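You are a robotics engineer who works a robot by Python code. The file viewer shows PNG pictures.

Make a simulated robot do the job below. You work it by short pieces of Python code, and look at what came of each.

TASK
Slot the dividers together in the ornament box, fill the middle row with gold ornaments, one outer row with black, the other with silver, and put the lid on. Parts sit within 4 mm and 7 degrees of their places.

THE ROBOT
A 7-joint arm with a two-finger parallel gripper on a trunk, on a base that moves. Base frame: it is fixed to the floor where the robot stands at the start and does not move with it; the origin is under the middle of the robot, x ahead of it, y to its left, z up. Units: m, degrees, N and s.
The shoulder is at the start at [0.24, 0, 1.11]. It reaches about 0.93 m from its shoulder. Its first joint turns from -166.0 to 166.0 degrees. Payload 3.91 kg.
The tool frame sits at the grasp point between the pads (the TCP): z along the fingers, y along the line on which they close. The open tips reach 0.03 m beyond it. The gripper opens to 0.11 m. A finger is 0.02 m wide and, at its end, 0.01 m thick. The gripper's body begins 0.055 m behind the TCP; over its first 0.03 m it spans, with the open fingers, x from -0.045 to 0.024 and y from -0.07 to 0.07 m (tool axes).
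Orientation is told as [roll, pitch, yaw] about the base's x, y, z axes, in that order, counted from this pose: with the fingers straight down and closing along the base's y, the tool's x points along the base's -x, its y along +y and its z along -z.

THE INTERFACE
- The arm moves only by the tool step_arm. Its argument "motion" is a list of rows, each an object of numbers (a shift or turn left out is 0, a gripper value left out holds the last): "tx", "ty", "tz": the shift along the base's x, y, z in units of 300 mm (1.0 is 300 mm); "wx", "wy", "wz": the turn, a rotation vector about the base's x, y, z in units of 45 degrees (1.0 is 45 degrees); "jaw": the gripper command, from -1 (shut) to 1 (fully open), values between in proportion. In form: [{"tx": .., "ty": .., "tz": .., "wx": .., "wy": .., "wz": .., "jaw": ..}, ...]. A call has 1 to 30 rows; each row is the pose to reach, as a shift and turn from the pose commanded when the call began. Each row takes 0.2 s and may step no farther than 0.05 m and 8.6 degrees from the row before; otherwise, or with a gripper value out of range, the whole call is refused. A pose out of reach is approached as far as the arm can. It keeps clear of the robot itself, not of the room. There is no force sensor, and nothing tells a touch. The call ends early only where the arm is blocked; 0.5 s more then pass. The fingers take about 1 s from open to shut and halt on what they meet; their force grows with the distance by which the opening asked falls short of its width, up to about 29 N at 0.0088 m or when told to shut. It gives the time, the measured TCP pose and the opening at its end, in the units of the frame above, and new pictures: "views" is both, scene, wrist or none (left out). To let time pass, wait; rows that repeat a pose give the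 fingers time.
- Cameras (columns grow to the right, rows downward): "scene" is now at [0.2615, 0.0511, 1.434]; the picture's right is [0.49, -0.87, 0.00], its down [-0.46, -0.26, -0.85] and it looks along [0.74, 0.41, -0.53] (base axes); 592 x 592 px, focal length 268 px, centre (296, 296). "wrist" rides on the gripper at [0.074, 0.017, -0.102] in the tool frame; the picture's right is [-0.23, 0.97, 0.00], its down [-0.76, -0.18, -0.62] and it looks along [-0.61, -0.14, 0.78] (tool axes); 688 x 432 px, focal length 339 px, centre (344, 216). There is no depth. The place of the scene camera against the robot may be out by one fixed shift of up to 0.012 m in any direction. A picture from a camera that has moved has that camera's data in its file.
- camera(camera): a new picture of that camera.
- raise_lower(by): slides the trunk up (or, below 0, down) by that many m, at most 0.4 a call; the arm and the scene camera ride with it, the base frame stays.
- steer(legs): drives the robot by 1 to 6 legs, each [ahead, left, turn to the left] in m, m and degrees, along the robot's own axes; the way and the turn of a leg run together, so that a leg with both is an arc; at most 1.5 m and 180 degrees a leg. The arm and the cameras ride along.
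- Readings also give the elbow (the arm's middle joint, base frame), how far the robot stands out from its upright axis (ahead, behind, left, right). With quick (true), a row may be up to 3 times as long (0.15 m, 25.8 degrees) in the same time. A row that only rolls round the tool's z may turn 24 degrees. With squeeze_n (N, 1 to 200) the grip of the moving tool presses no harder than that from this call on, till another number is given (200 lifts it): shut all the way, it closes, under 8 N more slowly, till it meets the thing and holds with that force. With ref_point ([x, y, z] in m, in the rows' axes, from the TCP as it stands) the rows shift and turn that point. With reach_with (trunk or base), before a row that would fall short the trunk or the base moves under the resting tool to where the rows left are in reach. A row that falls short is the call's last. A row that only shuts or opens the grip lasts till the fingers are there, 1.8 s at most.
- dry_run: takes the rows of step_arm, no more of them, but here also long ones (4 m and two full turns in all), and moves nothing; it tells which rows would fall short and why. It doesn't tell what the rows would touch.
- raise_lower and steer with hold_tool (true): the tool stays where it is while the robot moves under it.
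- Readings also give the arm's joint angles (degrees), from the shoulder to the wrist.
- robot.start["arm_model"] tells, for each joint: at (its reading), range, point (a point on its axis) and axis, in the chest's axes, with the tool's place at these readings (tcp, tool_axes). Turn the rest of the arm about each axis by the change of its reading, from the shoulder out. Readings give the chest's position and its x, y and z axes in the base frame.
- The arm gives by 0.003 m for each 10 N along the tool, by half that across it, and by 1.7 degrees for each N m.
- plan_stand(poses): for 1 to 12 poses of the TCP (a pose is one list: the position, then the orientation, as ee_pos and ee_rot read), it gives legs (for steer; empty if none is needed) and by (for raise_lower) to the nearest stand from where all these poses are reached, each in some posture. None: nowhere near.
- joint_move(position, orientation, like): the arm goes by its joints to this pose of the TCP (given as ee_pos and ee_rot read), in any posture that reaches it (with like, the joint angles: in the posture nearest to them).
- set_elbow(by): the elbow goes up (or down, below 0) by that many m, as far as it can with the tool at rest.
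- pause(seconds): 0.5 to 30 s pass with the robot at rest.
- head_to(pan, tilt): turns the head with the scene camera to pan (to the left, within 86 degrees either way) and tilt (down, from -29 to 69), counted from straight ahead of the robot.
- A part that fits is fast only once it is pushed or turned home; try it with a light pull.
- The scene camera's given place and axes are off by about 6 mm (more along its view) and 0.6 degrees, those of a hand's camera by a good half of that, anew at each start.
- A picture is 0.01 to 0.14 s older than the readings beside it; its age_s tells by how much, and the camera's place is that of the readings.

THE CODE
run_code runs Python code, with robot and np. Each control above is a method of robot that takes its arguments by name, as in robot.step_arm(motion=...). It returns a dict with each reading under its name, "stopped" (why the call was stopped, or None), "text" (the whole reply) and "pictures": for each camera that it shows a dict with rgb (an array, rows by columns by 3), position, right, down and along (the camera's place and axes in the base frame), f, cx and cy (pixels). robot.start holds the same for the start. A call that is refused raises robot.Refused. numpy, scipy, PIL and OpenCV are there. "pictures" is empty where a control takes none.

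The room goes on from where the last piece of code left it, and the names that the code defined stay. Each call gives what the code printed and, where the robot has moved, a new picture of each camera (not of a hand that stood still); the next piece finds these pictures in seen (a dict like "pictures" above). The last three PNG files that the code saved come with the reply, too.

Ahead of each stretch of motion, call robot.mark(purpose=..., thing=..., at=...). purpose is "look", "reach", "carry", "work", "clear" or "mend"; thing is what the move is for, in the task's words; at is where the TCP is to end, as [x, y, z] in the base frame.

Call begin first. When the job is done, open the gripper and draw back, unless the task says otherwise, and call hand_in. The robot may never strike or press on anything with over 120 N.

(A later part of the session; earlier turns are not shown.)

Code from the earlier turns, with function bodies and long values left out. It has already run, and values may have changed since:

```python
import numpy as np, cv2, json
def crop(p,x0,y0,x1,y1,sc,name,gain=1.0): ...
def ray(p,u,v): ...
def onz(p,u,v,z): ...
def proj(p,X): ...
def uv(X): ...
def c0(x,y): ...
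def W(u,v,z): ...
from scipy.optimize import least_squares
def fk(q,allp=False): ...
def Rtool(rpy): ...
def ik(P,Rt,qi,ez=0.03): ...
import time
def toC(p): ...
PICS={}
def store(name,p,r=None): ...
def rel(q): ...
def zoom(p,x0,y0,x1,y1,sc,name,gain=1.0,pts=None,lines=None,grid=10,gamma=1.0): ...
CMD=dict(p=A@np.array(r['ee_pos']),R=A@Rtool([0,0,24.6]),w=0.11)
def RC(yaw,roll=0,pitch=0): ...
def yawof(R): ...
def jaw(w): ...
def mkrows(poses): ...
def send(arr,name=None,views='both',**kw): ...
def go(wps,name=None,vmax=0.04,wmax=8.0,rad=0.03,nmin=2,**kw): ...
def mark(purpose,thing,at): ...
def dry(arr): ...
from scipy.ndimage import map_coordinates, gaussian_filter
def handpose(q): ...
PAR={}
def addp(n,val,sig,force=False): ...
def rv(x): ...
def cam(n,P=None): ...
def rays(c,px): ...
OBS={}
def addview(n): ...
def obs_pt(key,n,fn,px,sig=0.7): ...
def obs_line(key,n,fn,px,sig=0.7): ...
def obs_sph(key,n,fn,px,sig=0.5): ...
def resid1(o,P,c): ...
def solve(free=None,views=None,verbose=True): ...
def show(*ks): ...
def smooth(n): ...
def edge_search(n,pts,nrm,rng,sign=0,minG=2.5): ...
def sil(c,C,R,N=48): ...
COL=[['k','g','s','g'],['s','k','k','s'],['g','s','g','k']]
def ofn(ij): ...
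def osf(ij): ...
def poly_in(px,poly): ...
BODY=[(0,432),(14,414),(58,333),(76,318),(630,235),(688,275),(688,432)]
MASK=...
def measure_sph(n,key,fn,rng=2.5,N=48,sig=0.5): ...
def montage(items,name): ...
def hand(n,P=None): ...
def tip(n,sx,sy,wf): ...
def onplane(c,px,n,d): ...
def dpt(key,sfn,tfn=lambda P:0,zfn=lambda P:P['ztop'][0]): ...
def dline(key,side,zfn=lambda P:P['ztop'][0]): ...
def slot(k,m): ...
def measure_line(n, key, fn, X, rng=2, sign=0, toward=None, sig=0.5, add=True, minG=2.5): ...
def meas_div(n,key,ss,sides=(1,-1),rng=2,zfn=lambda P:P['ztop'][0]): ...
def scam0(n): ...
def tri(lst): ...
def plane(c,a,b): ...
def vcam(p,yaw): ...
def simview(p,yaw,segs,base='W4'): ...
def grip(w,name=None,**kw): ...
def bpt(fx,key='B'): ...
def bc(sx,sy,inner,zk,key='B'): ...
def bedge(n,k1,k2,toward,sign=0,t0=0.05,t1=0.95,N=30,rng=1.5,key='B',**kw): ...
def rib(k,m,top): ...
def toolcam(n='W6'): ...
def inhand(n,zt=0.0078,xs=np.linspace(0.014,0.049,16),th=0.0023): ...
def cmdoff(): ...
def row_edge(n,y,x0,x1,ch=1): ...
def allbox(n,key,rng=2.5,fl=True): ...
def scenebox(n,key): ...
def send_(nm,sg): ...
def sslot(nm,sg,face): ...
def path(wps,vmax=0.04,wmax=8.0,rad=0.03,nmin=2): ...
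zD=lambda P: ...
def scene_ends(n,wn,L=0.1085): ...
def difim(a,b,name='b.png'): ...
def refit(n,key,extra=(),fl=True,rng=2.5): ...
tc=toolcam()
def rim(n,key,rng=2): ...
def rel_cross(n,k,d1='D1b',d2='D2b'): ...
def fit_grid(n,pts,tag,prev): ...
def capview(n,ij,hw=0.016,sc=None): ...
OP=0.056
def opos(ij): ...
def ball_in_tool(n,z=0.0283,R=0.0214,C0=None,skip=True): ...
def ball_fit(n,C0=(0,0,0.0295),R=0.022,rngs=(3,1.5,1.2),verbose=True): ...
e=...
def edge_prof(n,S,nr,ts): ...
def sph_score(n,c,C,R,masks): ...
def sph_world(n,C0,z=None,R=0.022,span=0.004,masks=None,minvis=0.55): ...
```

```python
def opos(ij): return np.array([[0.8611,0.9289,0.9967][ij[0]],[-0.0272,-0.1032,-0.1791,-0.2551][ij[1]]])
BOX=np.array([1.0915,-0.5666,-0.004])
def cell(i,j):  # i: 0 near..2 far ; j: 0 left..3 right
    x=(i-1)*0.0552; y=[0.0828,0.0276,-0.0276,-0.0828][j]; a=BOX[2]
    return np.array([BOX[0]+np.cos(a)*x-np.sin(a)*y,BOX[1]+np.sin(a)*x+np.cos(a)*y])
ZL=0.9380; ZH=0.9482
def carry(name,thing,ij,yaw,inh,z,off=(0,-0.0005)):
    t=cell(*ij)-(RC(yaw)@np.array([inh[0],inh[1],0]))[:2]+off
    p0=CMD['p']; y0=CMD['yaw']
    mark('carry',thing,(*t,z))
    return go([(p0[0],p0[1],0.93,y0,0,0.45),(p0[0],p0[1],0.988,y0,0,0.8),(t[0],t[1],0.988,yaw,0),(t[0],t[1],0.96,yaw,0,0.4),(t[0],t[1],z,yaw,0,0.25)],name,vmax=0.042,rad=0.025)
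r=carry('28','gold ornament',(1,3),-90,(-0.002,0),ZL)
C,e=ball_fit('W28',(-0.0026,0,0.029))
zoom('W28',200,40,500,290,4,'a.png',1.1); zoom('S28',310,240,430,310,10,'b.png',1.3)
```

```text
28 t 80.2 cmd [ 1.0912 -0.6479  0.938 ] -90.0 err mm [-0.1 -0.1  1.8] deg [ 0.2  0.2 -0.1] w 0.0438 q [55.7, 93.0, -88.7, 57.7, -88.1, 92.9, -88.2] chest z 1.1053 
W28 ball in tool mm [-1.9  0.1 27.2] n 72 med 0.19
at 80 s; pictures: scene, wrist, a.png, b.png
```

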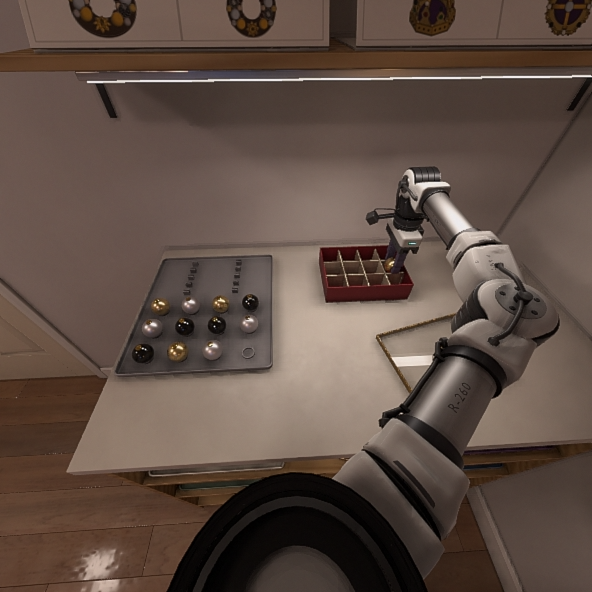

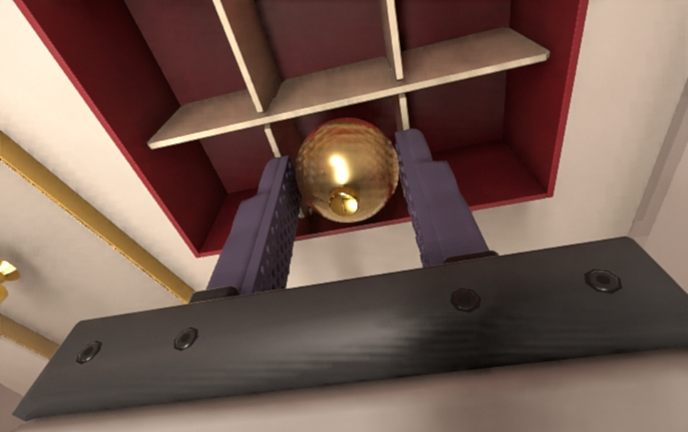

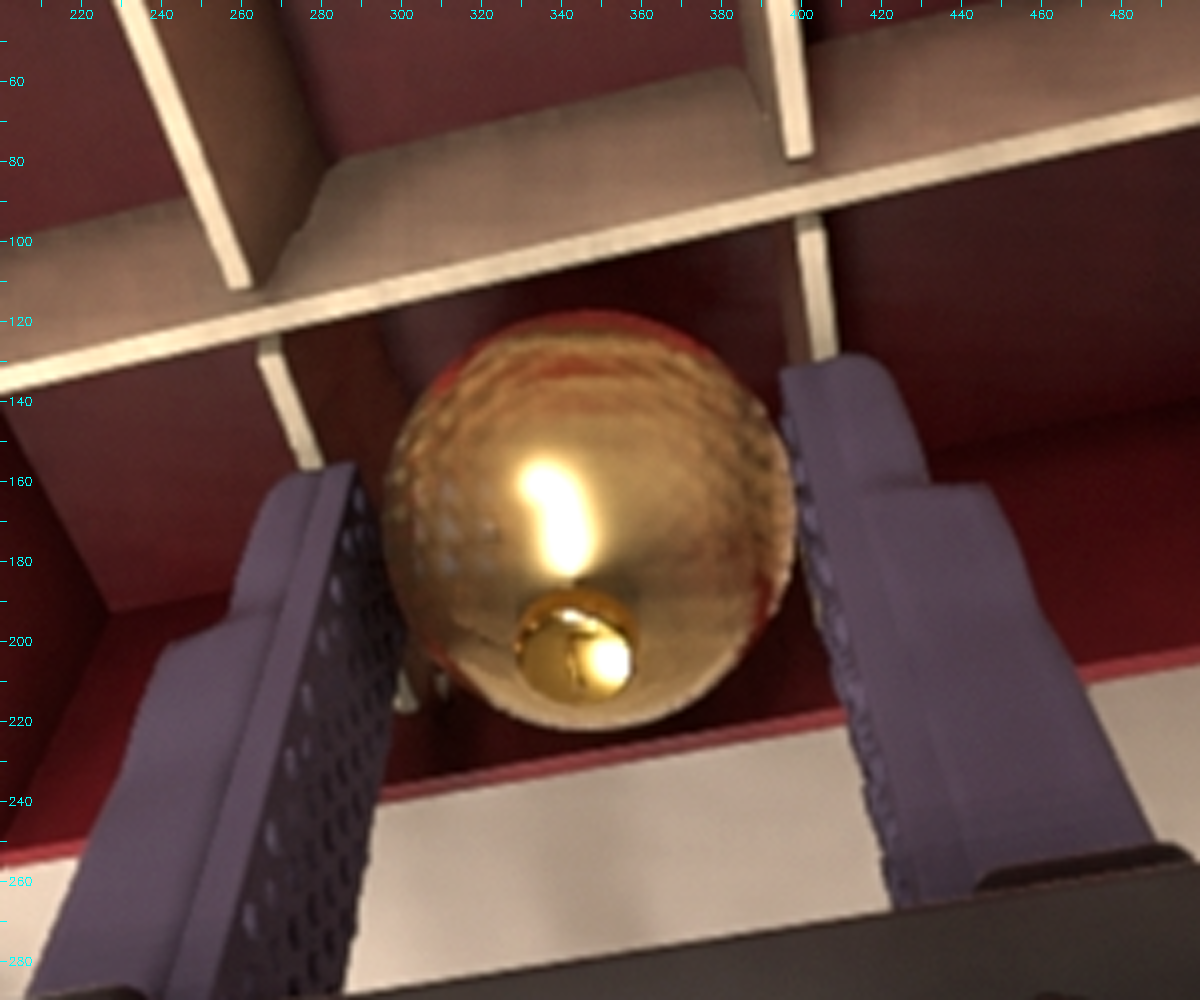

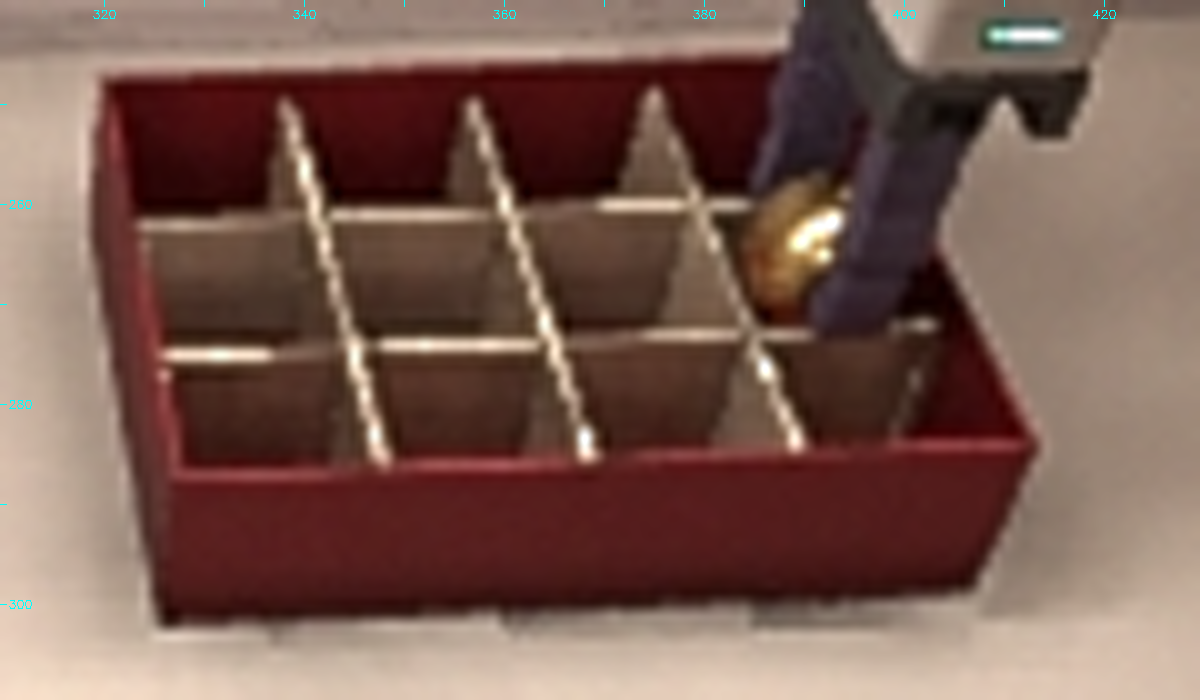

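```python
def finger_masks(w):
    tc=toolcam(); out=[]
    for sg in(1,-1):
        pts=[(x,sg*(w/2+y),z) for x in(-0.0105,0.0105) for y,z in((-0.0005,0.0305),(0.012,0.0305),(0.016,0.003),(0.016,-0.05),(-0.0005,-0.05))]
        out.append([tuple(x) for x in cv2.convexHull(proj(tc,np.array(pts)).astype(np.float32))[:,0]])
    return out
def gline(kind,k,side,key):
    if kind=='L': return [bpt(lambda P,y=y:(k*0.0276+side*0.0012,y,P['zD'][0]),key) for y in(-0.105,0.105)]
    return [bpt(lambda P,x=x:(x,k*0.0552+side*0.0012,P['zD'][0]),key) for x in(-0.078,0.078)]
def fit_box(n,ball=None,extra=[],init=None,verbose=True):
    w='W'+n; key='B_'+n; addview(w); addp(key,BOX if init is None else init,[0.01,0.01,0.03],True)
    MASK[w]=[BODY]+finger_masks(PICS[w]['w'])+list(extra)
    if ball is not None: MASK[w].append([tuple(x) for x in sil(toolcam(),ball,0.0235,24)])
    for rng in(3.5,2,1.5):
        for k in [k for k in OBS if k[0]==w]: del OBS[k]
        E=[rim(w,key,rng)]
        for kind,ks in(('L',(-1,1)),('S',(-1,0,1))):
            for k in ks:
                for side in(1,-1):
                    f1,f2=gline(kind,k,side,key); X=f1(PAR)+(f2(PAR)-f1(PAR))*np.linspace(0,1,31)[:,None]
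                    E.append(measure_line(w,f'{kind}{k}{side}',lambda P,f1=f1,f2=f2:(f1(P),f2(P)),X,rng,-1,(side,0,0) if kind=='L' else (0,side,0),minG=6))
        solve([key,'d'+w],[w],False)
    p,R=hand(w)
    if verbose: print(n,'box',(PAR[key]*1000).round(1),'hand',p,'-cmd',((p-PICS[w]['cp'])*1000).round(1))
    return np.vstack(E)
def in_box(n,X):
    u,v,a=PAR['B_'+n]; d=np.array(X[:2])-[u,v]; return np.array([np.cos(a)*d[0]+np.sin(a)*d[1],-np.sin(a)*d[0]+np.cos(a)*d[1]])
def cell_xy(i,j): return np.array([(i-1)*0.0552,[0.0828,0.0276,-0.0276,-0.0828][j]])
def held_err(n,ij):
    C,e=ball_fit('W'+n,(-0.001,0,0.0275),rngs=(4,2,1.2)); E=fit_box(n,C); p,R=hand('W'+n)
    err=in_box(n,p+R@C)-cell_xy(*ij); print('ball off cell centre mm',(err*1000).round(1),'tip z',round(p[2]-0.0298,4)); return err,C,np.vstack([E,e])
err,C,E=held_err('28',(1,3))
zoom('W28',0,0,688,300,2,'a.png',1.1,pts=E)
```

```text
W28 ball in tool mm [-1.9  0.1 27.2] n 72 med 0.19
28 box [1091.3 -566.7   -2.8] hand [ 1.0913 -0.6478  0.9386] -cmd [0.1 0.1 0.6]
ball off cell centre mm [ 0.2 -0.1] tip z 0.9088
at 80 s; pictures: a.png
```

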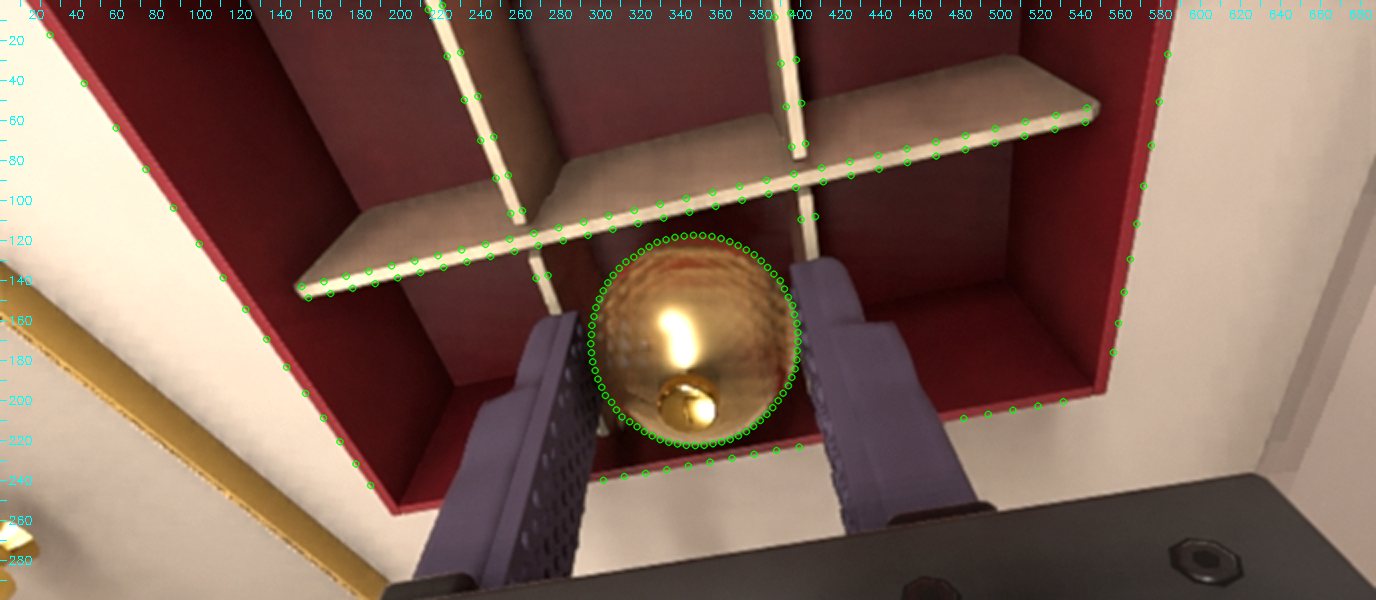

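```python
mark('clear','gold ornament',(CMD['p'][0],CMD['p'][1],0.975))
r=grip(OP,'29')
zoom('W29',200,40,500,290,4,'a.png',1.2); zoom('S29',310,240,430,310,10,'b.png',1.3)
```

```text
29 t 80.7 cmd [ 1.0912 -0.6479  0.938 ] -90.0 err mm [-0.2 -0.1  1.7] deg [ 0.2  0.2 -0.1] w 0.0556 q [55.8, 93.0, -88.7, 57.7, -88.1, 92.9, -88.2] chest z 1.1053
at 81 s; pictures: scene, wrist, a.png, b.png
```

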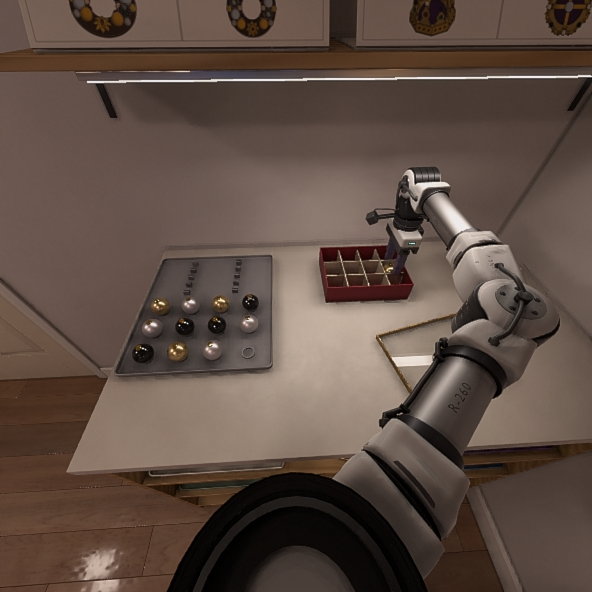

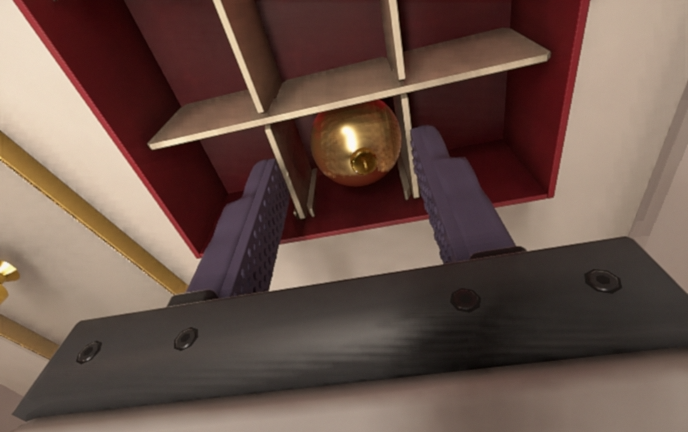

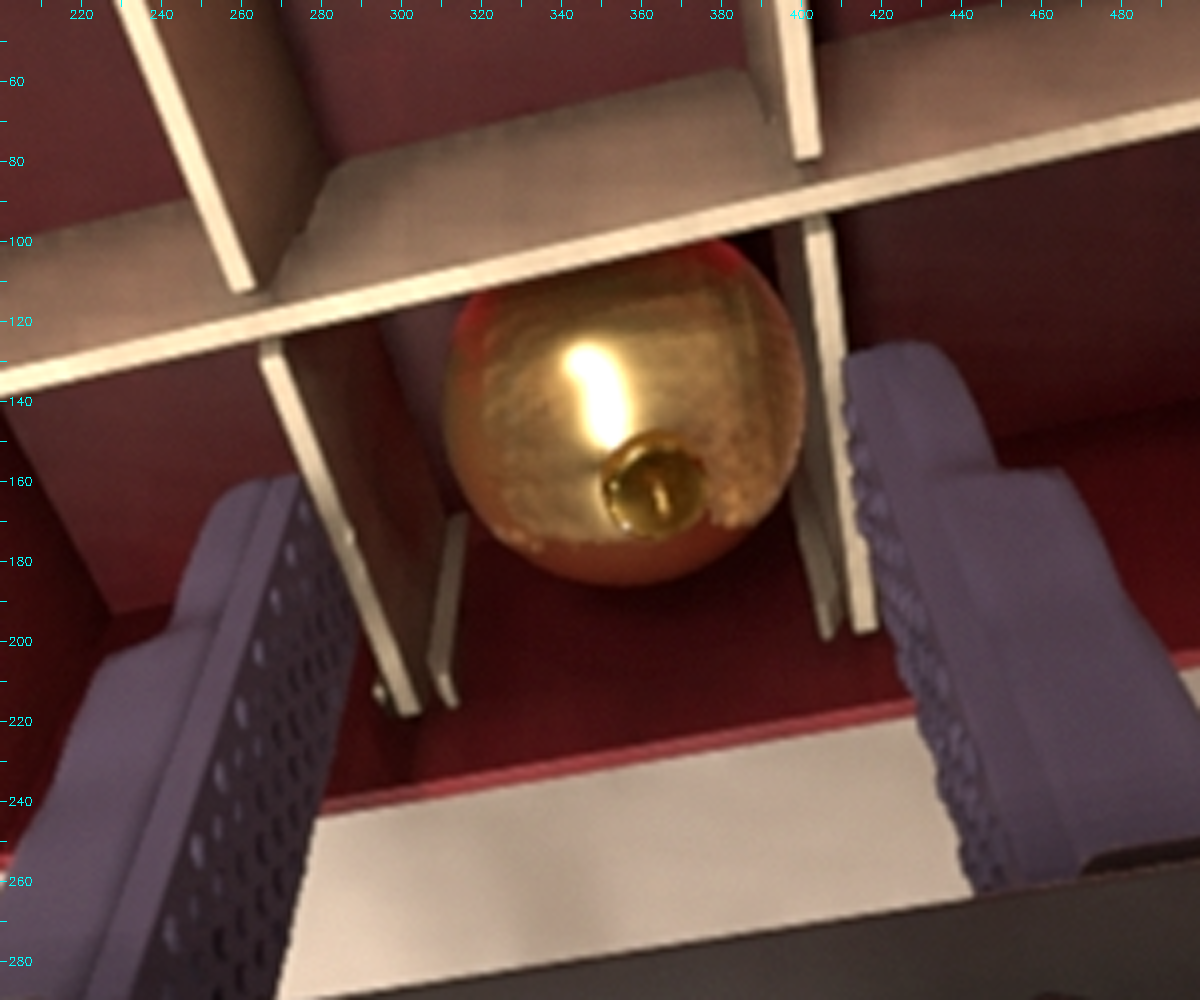

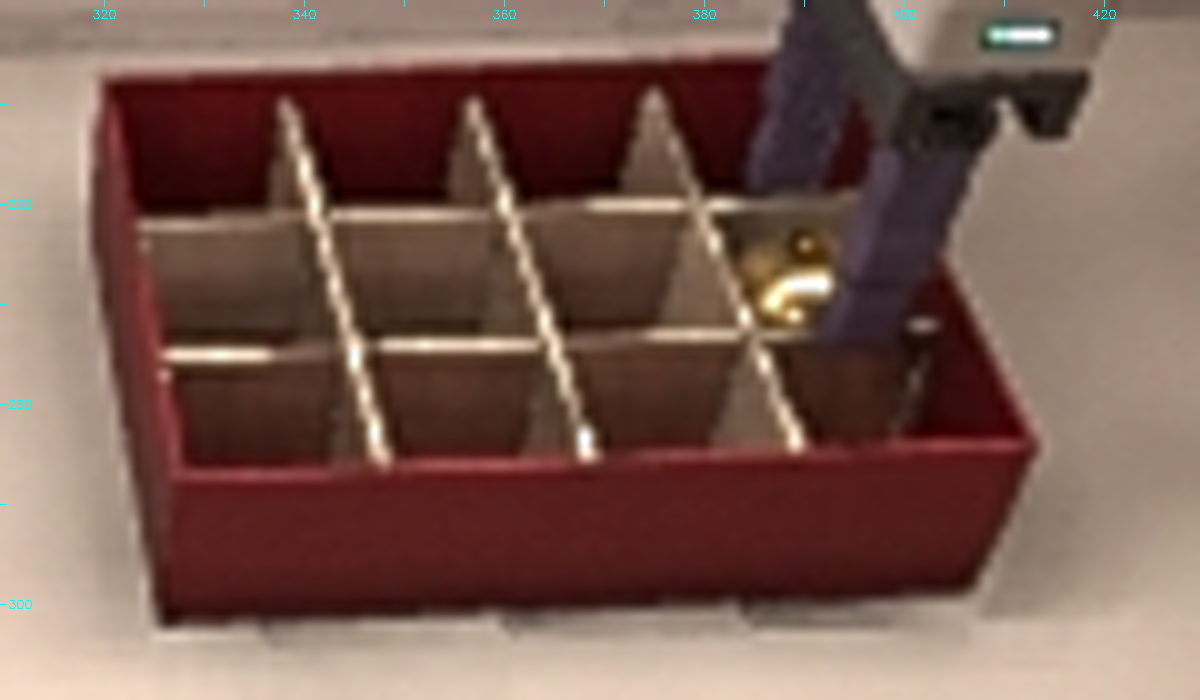

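```python
def snap(name,prev):
    rr=robot.camera(camera='wrist'); q=store('W'+name,rr['pictures']['wrist'],rr if 'ee_pos' in rr else r)
    for k in('cp','cR','w'): q[k]=PICS['W'+prev][k]
    print('t',rr.get('t')); return rr
rr=snap('30','29')
def placed(n,ij,cap=None,z=0.887):
    u,v,a=PAR['B_'+n]; x,y=cell_xy(*ij); C0=np.array([u+np.cos(a)*x-np.sin(a)*y,v+np.sin(a)*x+np.cos(a)*y,z]); c=cam('W'+n)
    # hide what the dividers and walls cover
    m=list(MASK['W'+n]); 
    hole=proj(c,np.array([[C0[0]+sx*0.0255,C0[1]+sy*0.0255,0.907] for sx,sy in((1,1),(1,-1),(-1,-1),(-1,1))]))
    S=sil(c,C0,0.022,60); ok=np.array([cv2.pointPolygonTest(hole.astype(np.float32),(float(p[0]),float(p[1])),True)>3 for p in S])&(S[:,1]>8)&(S[:,0]>8)&(S[:,0]<680)
    for mm in m[:3]: ok&=~poly_in(S,mm)
    best=C0.copy()
    for sp,st in((0.0055,0.0005),(0.0005,0.000125)):
        g=np.arange(-sp,sp+1e-9,st); s_,a_,b_=max((sph_score('W'+n,c,best+[a_,b_,0],0.022,[])[0][ok].mean(),a_,b_) for a_ in g for b_ in g); best=best+[a_,b_,0]
    msg=f'cell {ij} off mm {((in_box(n,best)-cell_xy(*ij))*1000).round(1)} vis {ok.mean():.2f}'
    if cap is not None:
        d=rays(c,cap)[0]; oc=c['position']-best; b=d@oc; tt=-b-np.sqrt(b*b-oc@oc+0.0243**2); X=oc+d*tt
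        msg+=f' tilt deg u,v {np.degrees(np.arcsin(X[:2]/0.0243)).round(1)}'
    print(msg); return best,sil(c,best,0.022,30)
for n in('29','30'):
    fit_box(n); b,S=placed(n,(1,3),(363.3,162.5))
zoom('W30',200,40,500,290,4,'a.png',1.2,pts=S)
# tilt while held
C=np.array([-0.0019,0.0001,0.0272]); d=rays(tc,(343.5,204.7))[0]; oc=tc['position']-C; b=d@oc; X=oc+d*(-b-np.sqrt(b*b-oc@oc+0.0243**2)); print('held tilt',np.degrees(np.arcsin(X[:2]/0.0243)))
```

```text
t None
29 box [1091.9 -566.9   -5.9] hand [ 1.0912 -0.6477  0.9383] -cmd [0.  0.2 0.3]
cell (1, 3) off mm [4.2 1.5] vis 0.75 tilt deg u,v [7.8 2.3]
30 box [1091.5 -566.9   -4.5] hand [ 1.0912 -0.6477  0.9384] -cmd [0.  0.2 0.4]
cell (1, 3) off mm [1.7 1.4] vis 0.75 tilt deg u,v [14.2  1.9]
held tilt [ 0.7356 -3.0164]
at 82 s; pictures: a.png
```

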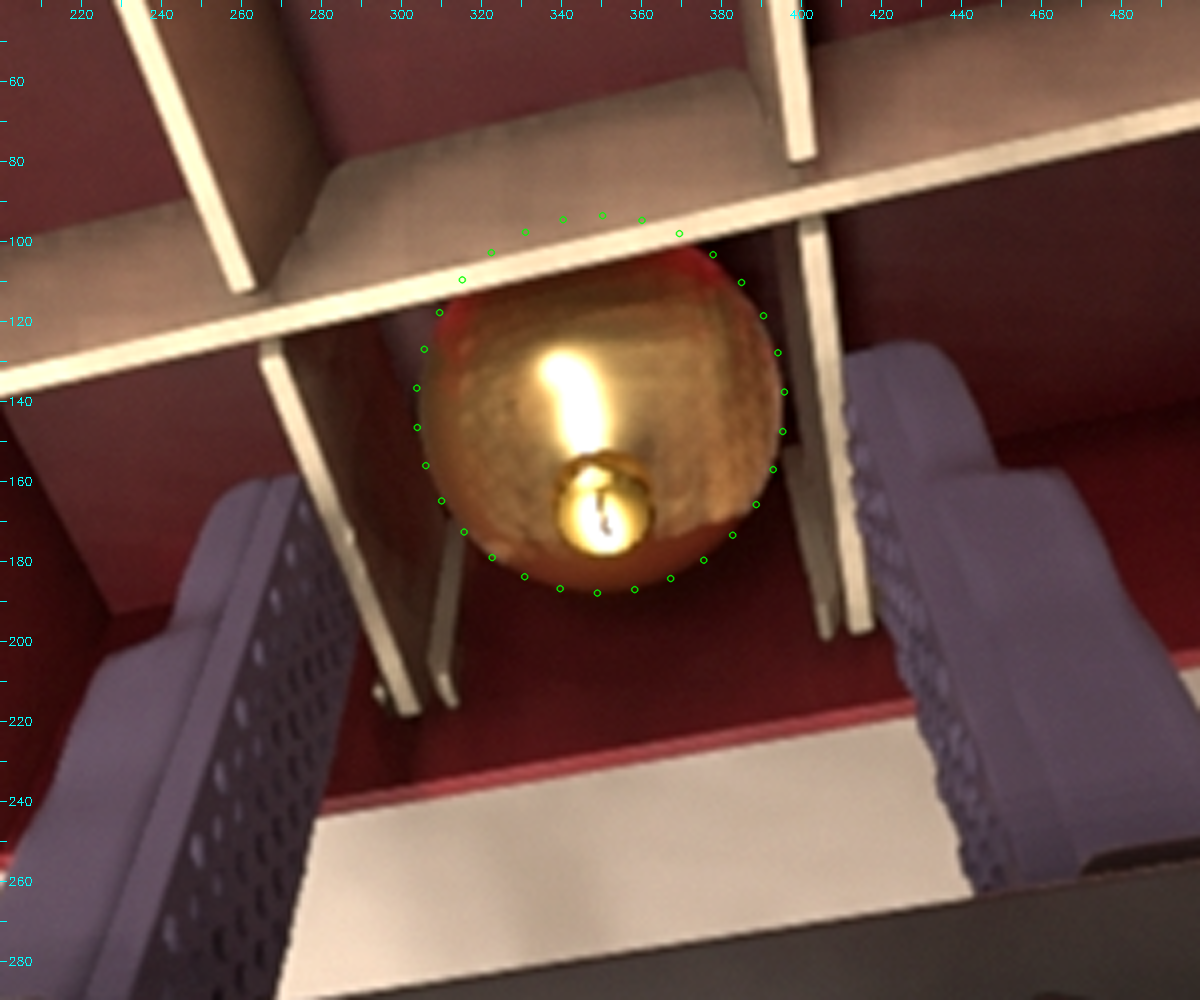

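```python
rr=snap('31','29'); print(rr['text'])
fit_box('31'); b,S=placed('31',(1,3),(350.7,167.3))
montage([('W30',280,80,420,210,4,dict(gain=1.2)),('W31',280,80,420,210,4,dict(gain=1.2))],'a.png')
```

```text
t None
taken
31 box [1091.5 -566.9   -4.6] hand [ 1.0912 -0.6477  0.9384] -cmd [0.  0.2 0.4]
cell (1, 3) off mm [1.7 1.4] vis 0.75 tilt deg u,v [0.9 0.4]
at 82 s; pictures: a.png
```

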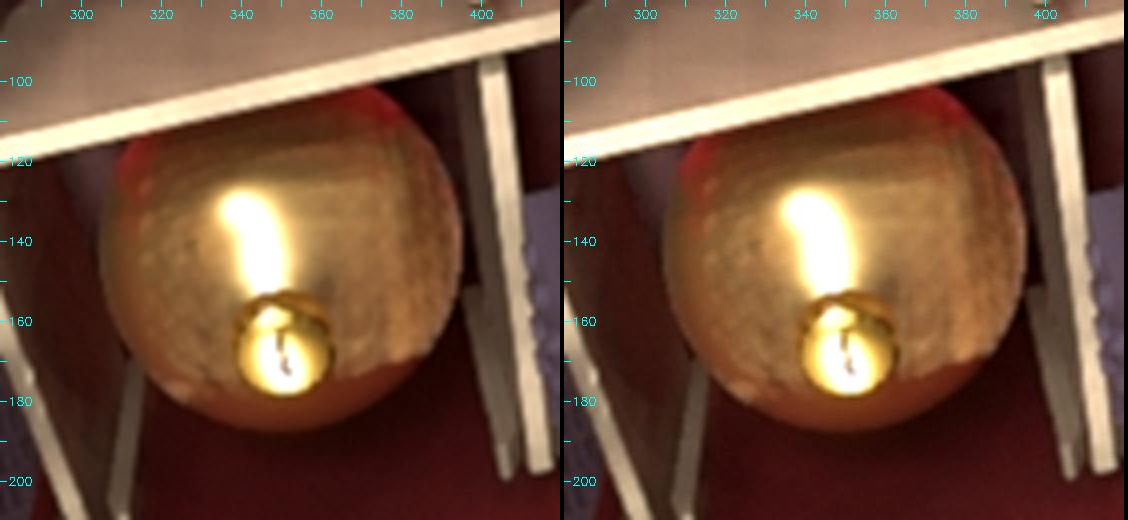

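```python
ZP=0.9143
def ball_grid(n,z=0.0277,span=0.004,R=0.022):
    tc=toolcam(); best=np.array([0,0,z])
    for sp,st in((span,0.0005),(0.0005,0.000125)):
        g=np.arange(-sp,sp+1e-9,st); s_,a,b=max((sph_score(n,tc,best+[a,b,0],R,[])[0].mean(),a,b) for a in g for b in g); best=best+[a,b,0]
    print(n,'ball in tool mm',(best*1000).round(1),'score',round(s_,2)); return best
NM={'g':'gold ornament','k':'black ornament','s':'silver ornament'}
def reach_ball(tag,src,yaw,off=(0.0005,-0.0005)):
    o=opos(src)+off; p0=CMD['p']; y0=CMD['yaw']
    mark('reach',NM[COL[src[0]][src[1]]],(*o,ZP))
    r=go([(p0[0],p0[1],0.98,y0,OP,0.7),(o[0],o[1],0.98,yaw,OP),(o[0],o[1],0.945,yaw,OP,0.5),(o[0],o[1],ZP,yaw,OP,0.4)],tag+'a',vmax=0.045,rad=0.025)
    assert not r['stopped']
    return ball_grid('W'+tag+'a')
def close_ball(tag,C):
    assert np.abs(C[:2]).max()<0.0035
    rows=[]; p=CMD['p'].copy()
    if abs(C[1])>0.0005:
        p=p+CMD['R']@np.array([C[0],C[1],0]); rows.append(np.r_[p,CMD['yaw'],OP])
    rows.append(np.r_[p,CMD['yaw'],0])
    r=send(rows,tag+'b',squeeze_n=8)
    assert 0.042<r['gripper_width']<0.0455
    return ball_grid('W'+tag+'b')
def held_err(n,ij):
    C=ball_grid('W'+n); E=fit_box(n,C); p,R=hand('W'+n)
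    err=in_box(n,p+R@C)-cell_xy(*ij); print('ball off cell centre mm',(err*1000).round(1),'tip z',round(p[2]-0.0298,4)); return err,C,np.vstack([E,sil(toolcam(),C,0.022,24)])
print(ball_grid('W26'),ball_grid('W27'),ball_grid('W28'))
C=reach_ball('g2',(2,2),-90)
C2=close_ball('g2',C)
r=carry('g2c','gold ornament',(1,2),-90,C2,ZL,off=(0,-0.0002))
err,C3,E=held_err('g2c',(1,2))
g=dict(gain=1.2)
montage([('Wg2a',270,100,420,240,3,dict(gain=1.2,pts=sil(tc,C,0.022,24))),('Wg2b',270,100,420,240,3,dict(gain=1.2,pts=sil(tc,C2,0.022,24))),('Wg2c',270,100,420,240,3,dict(gain=1.2,pts=sil(tc,C3,0.022,24)))],'a.png')
```

```text
W26 ball in tool mm [-2.1 -1.  27.7] score 4.64
W27 ball in tool mm [-2.1  0.  27.7] score 4.97
W28 ball in tool mm [-2.1  0.  27.7] score 6.1
[-0.0021 -0.001   0.0277] [-0.0021  0.      0.0277] [-0.0021  0.      0.0277]
g2a t 85.2 cmd [ 0.9972 -0.1796  0.9143] -90.0 err mm [-1.1  1.6  1.5] deg [0.1 0.2 0. ] w 0.0556 q [30.4, 92.2, -90.9, 98.4, -87.8, 88.8, -22.2] chest z 1.1143 
Wg2a ball in tool mm [-0.1  0.5 27.7] score 3.41
g2b t 86.7 cmd [ 0.9977 -0.1797  0.9143] -90.0 err mm [-1.6  1.7  1.1] deg [0.1 0.2 0. ] w 0.0435 q [30.4, 92.2, -90.9, 98.4, -87.8, 88.8, -22.2] chest z 1.1143 
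Wg2b ball in tool mm [-0.8  0.  27.7] score 4.47
g2c t 90.5 cmd [ 1.0914 -0.5936  0.938 ] -90.0 err mm [ 0.  -0.1  1.6] deg [ 0.1  0.2 -0.1] w 0.0435 q [55.6, 91.9, -88.2, 66.3, -88.9, 92.5, -79.5] chest z 1.1151 
Wg2c ball in tool mm [-1.1  0.5 27.7] score 5.72
g2c box [1090.9 -567.1   -4.9] hand [ 1.0911 -0.5931  0.9388] -cmd [-0.3  0.5  0.8]
ball off cell centre mm [0.7 0.5] tip z 0.909
at 90 s; pictures: scene, wrist, a.png
```

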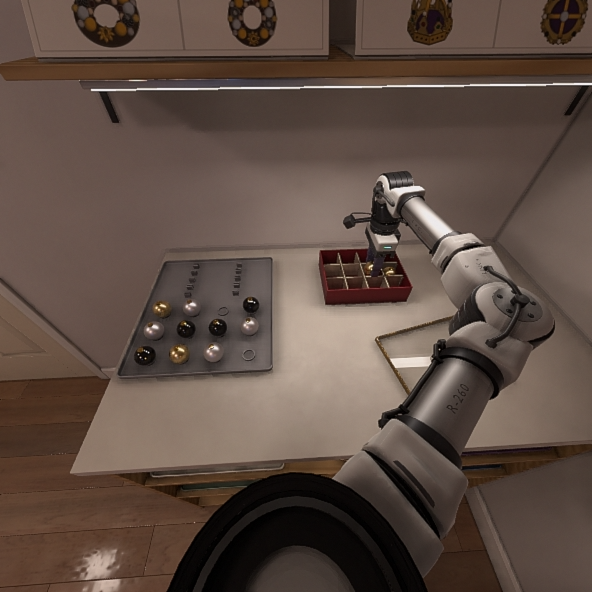

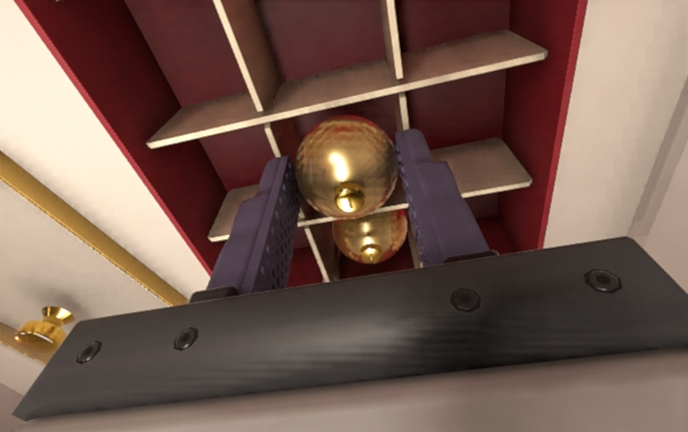

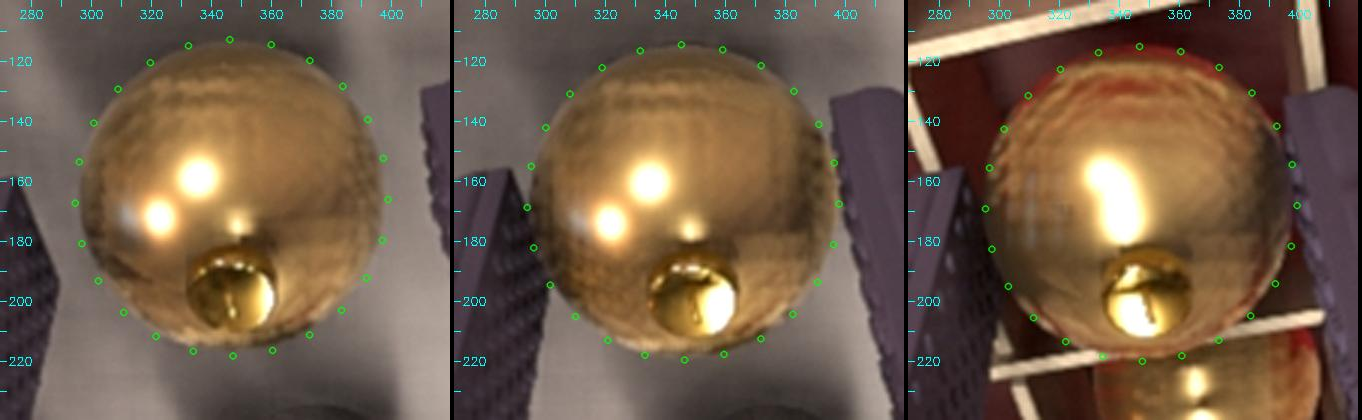

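```python
def release(tag,thing,ij):
    global r
    mark('clear',thing,(CMD['p'][0],CMD['p'][1],0.98))
    r=grip(OP,tag+'d'); time.sleep(2.5); snap(tag+'e',tag+'d'); fit_box(tag+'e'); b,S=placed(tag+'e',ij)
    c=cam('W'+tag+'e'); cp=proj(c,b+[0,0,0.0243]); ctr=proj(c,b); x0,y0=int(ctr[0])-65,int(ctr[1])-60
    montage([('W'+tag+'d',x0,y0,x0+130,y0+125,4,dict(gain=1.3)),('W'+tag+'e',x0,y0,x0+130,y0+125,4,dict(gain=1.3,pts=np.vstack([S,cp])))],'b.png')
    print('upright cap would be at',cp.round(1))
release('g2','gold ornament',(1,2))
```

```text
g2d t 91.6 cmd [ 1.0914 -0.5936  0.938 ] -90.0 err mm [ 0.1 -0.2  1.6] deg [ 0.1  0.2 -0.1] w 0.0558 q [55.6, 91.9, -88.2, 66.3, -88.9, 92.5, -79.5] chest z 1.1151 
t None
g2e box [1091.1 -567.    -4.1] hand [ 1.0912 -0.5931  0.9387] -cmd [-0.2  0.5  0.7]
cell (1, 2) off mm [-1.8  1.7] vis 0.75
upright cap would be at [341.1 167.4]
at 92 s; pictures: scene, wrist, b.png
```

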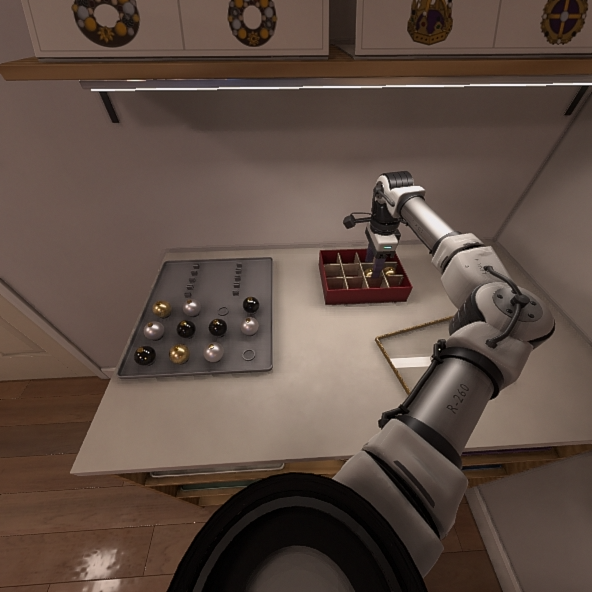

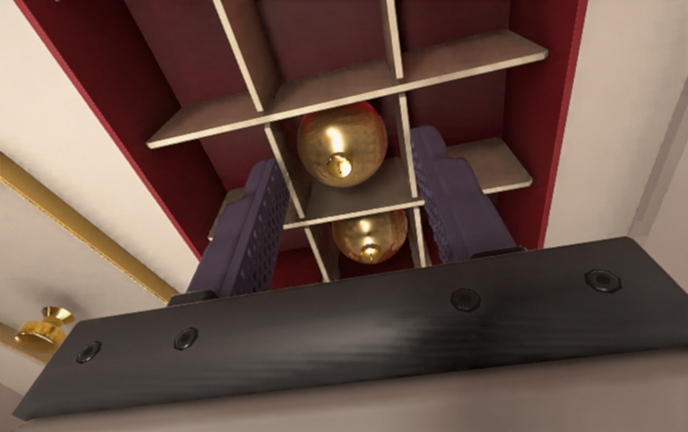

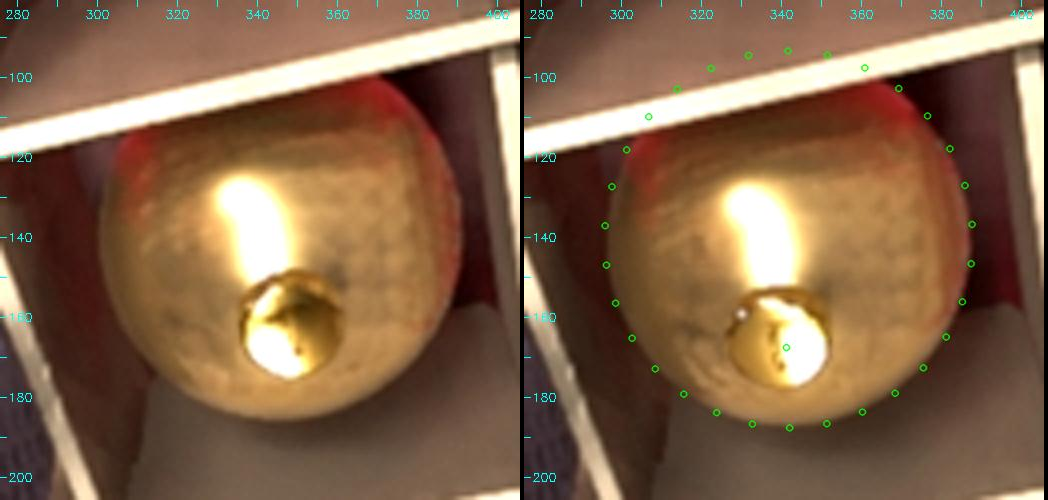

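```python
ZP=0.9135
def ball_grid(n,z=0.0277,span=0.004,R=0.022):
    tc=toolcam(); best=np.array([0,0,z]); dz=best-tc['position']; dz=dz/dz[2]
    for sp,st,zs in((span,0.0005,(-0.002,0,0.002)),(0.0005,0.000167,(-0.001,-0.0005,0,0.0005,0.001))):
        g=np.arange(-sp,sp+1e-9,st); s_,a,b,c_=max((sph_score(n,tc,best+[a,b,0]+dz*c_,R,[])[0].mean(),a,b,c_) for a in g for b in g for c_ in zs); best=best+[a,b,0]+dz*c_
    print(n,'ball in tool mm',(best*1000).round(1),'score',round(s_,2)); return best
def close_ball(tag,C):
    assert np.abs(C[:2]).max()<0.004
    rows=[]; p=CMD['p'].copy()
    if abs(C[1])>0.0008:
        p=p+CMD['R']@np.array([0,C[1],0]); rows.append(np.r_[p,CMD['yaw'],OP])
    rows.append(np.r_[p,CMD['yaw'],0])
    r=send(rows,tag+'b',squeeze_n=8)
    assert 0.042<r['gripper_width']<0.0455
    return ball_grid('W'+tag+'b')
def fetch(tag,src,dst,yaw,z,poff=(0.0007,-0.0008),off=(0,-0.0004),yawp=None):
    global r
    C=reach_ball(tag,src,yaw if yawp is None else yawp,poff); C2=close_ball(tag,C)
    r=carry(tag+'c',NM[COL[src[0]][src[1]]],dst,yaw,C2,z,off=off); assert not r['stopped']
    err,C3,E=held_err(tag+'c',dst)
    montage([('W'+tag+k,270,100,420,240,3,dict(gain=1.3,pts=sil(tc,c_,0.022,24))) for k,c_ in(('a',C),('b',C2),('c',C3))],'a.png')
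    print('upright cap in hand at',proj(tc,C3-[0,0,0.0243]).round(1))
    return err
for n in('Wg2a','Wg2c','W28'): ball_grid(n)
err=fetch('g3',(0,1),(1,1),-90,ZL,poff=(0.0002,-0.001))
if np.linalg.norm(err)<0.0013: release('g3','gold ornament',(1,1))
```

```text
Wg2a ball in tool mm [-1.5  0.3 30.7] score 4.62
Wg2c ball in tool mm [-1.2 -0.1 28.7] score 5.73
W28 ball in tool mm [-2.2  0.  27.7] score 6.1
g3a t 96.0 cmd [ 0.8613 -0.1042  0.9135] -90.0 err mm [-0.8 -0.5  1.4] deg [ 0.2  0.2 -0.1] w 0.0558 q [24.7, 93.9, -92.2, 117.5, -87.4, 86.2, 2.4] chest z 1.1188 
Wg3a ball in tool mm [ 0.3 -0.2 30.7] score 4.97
g3b t 97.4 cmd [ 0.8613 -0.1042  0.9135] -90.0 err mm [-0.6 -0.1  1.1] deg [ 0.2  0.2 -0.1] w 0.0437 q [24.7, 93.8, -92.2, 117.5, -87.5, 86.2, 2.4] chest z 1.1188 
Wg3b ball in tool mm [ 0.  -0.4 29.7] score 4.91
g3c t 101.6 cmd [ 1.092  -0.5394  0.938 ] -90.0 err mm [ 0.1 -0.4  0.2] deg [ 0.2  0.2 -0.1] w 0.0437 q [53.9, 92.0, -88.7, 72.1, -88.4, 92.0, -71.9] chest z 1.1185 
Wg3c ball in tool mm [ 0.7  0.1 28.2] score 5.91
g3c box [1091.4 -567.4   -2.3] hand [ 1.0927 -0.5392  0.9388] -cmd [0.7 0.2 0.8]
ball off cell centre mm [1.3 1.4] tip z 0.909
upright cap in hand at [345.5 197.7]
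at 102 s; pictures: scene, wrist, a.png
```

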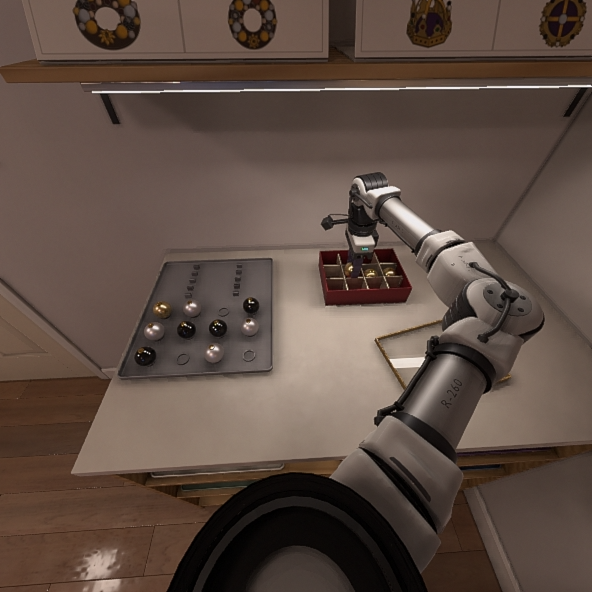

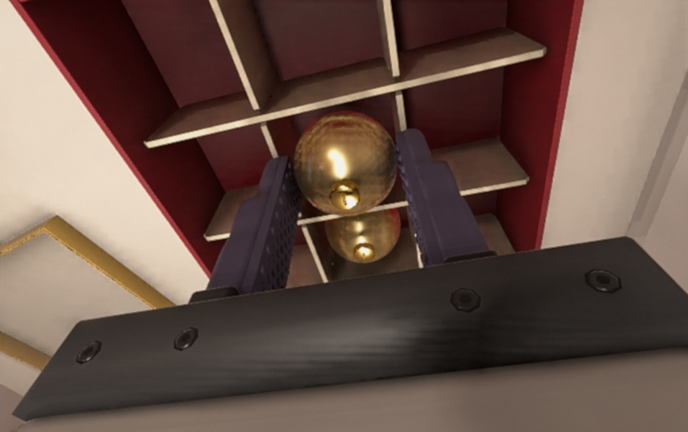

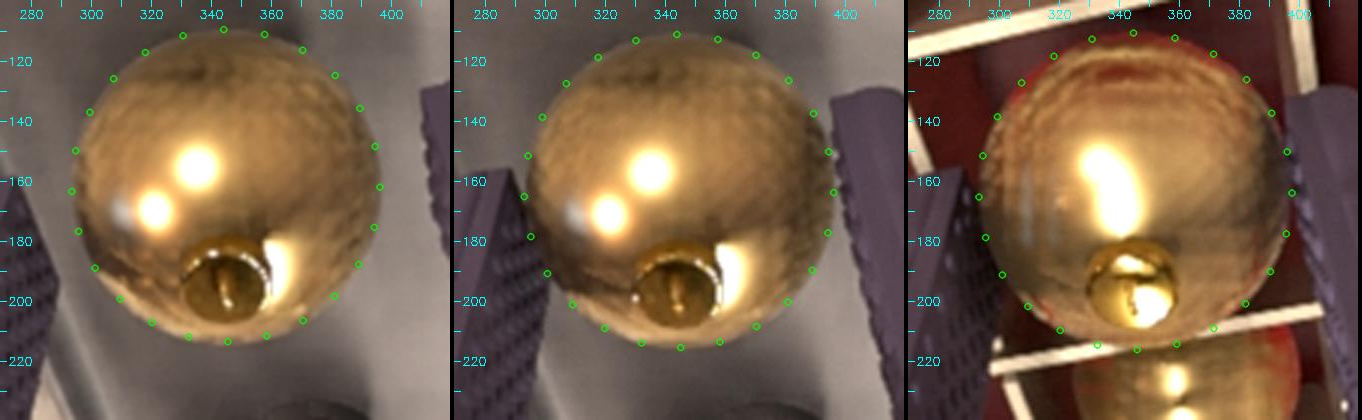

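```python
def ball_grid(n,z=0.0282,span=0.004,R=0.022):
    tc=toolcam(); best=np.array([0,0,z]); Rb=R
    for sp,st,Rs in((span,0.0005,(0.0215,0.022)),(0.0005,0.000167,(0.0214,0.0216,0.0218,0.022,0.0222))):
        g=np.arange(-sp,sp+1e-9,st); s_,a,b,Rb=max((sph_score(n,tc,best+[a,b,0],R_,[])[0].mean(),a,b,R_) for a in g for b in g for R_ in Rs); best=best+[a,b,0]
    print(n,'ball in tool mm',(best*1000).round(1),'R',Rb,'score',round(s_,2)); return best
def nudge(err):
    global r
    r=send([np.r_[CMD['p'][:2]-err,CMD['p'][2],CMD['yaw'],0]])
nudge(err*0.9)
release('g3','gold ornament',(1,1))
```

```text
None t 102.0 cmd [ 1.0908 -0.5407  0.938 ] -90.0 err mm [0.7 0.2 0. ] deg [ 0.2  0.2 -0.1] w 0.0437 q [54.1, 92.0, -88.7, 72.3, -88.4, 91.9, -71.9] chest z 1.1185 
g3d t 102.8 cmd [ 1.0908 -0.5407  0.938 ] -90.0 err mm [0.7 0.2 0. ] deg [ 0.2  0.2 -0.1] w 0.0559 q [54.1, 92.0, -88.7, 72.3, -88.4, 91.9, -71.9] chest z 1.1185 
t None
g3e box [1090.9 -567.4   -1.8] hand [ 1.0913 -0.5401  0.9387] -cmd [0.5 0.5 0.7]
cell (1, 1) off mm [1.  1.6] vis 0.75
upright cap would be at [346.1 162.8]
at 103 s; pictures: scene, wrist, b.png
```

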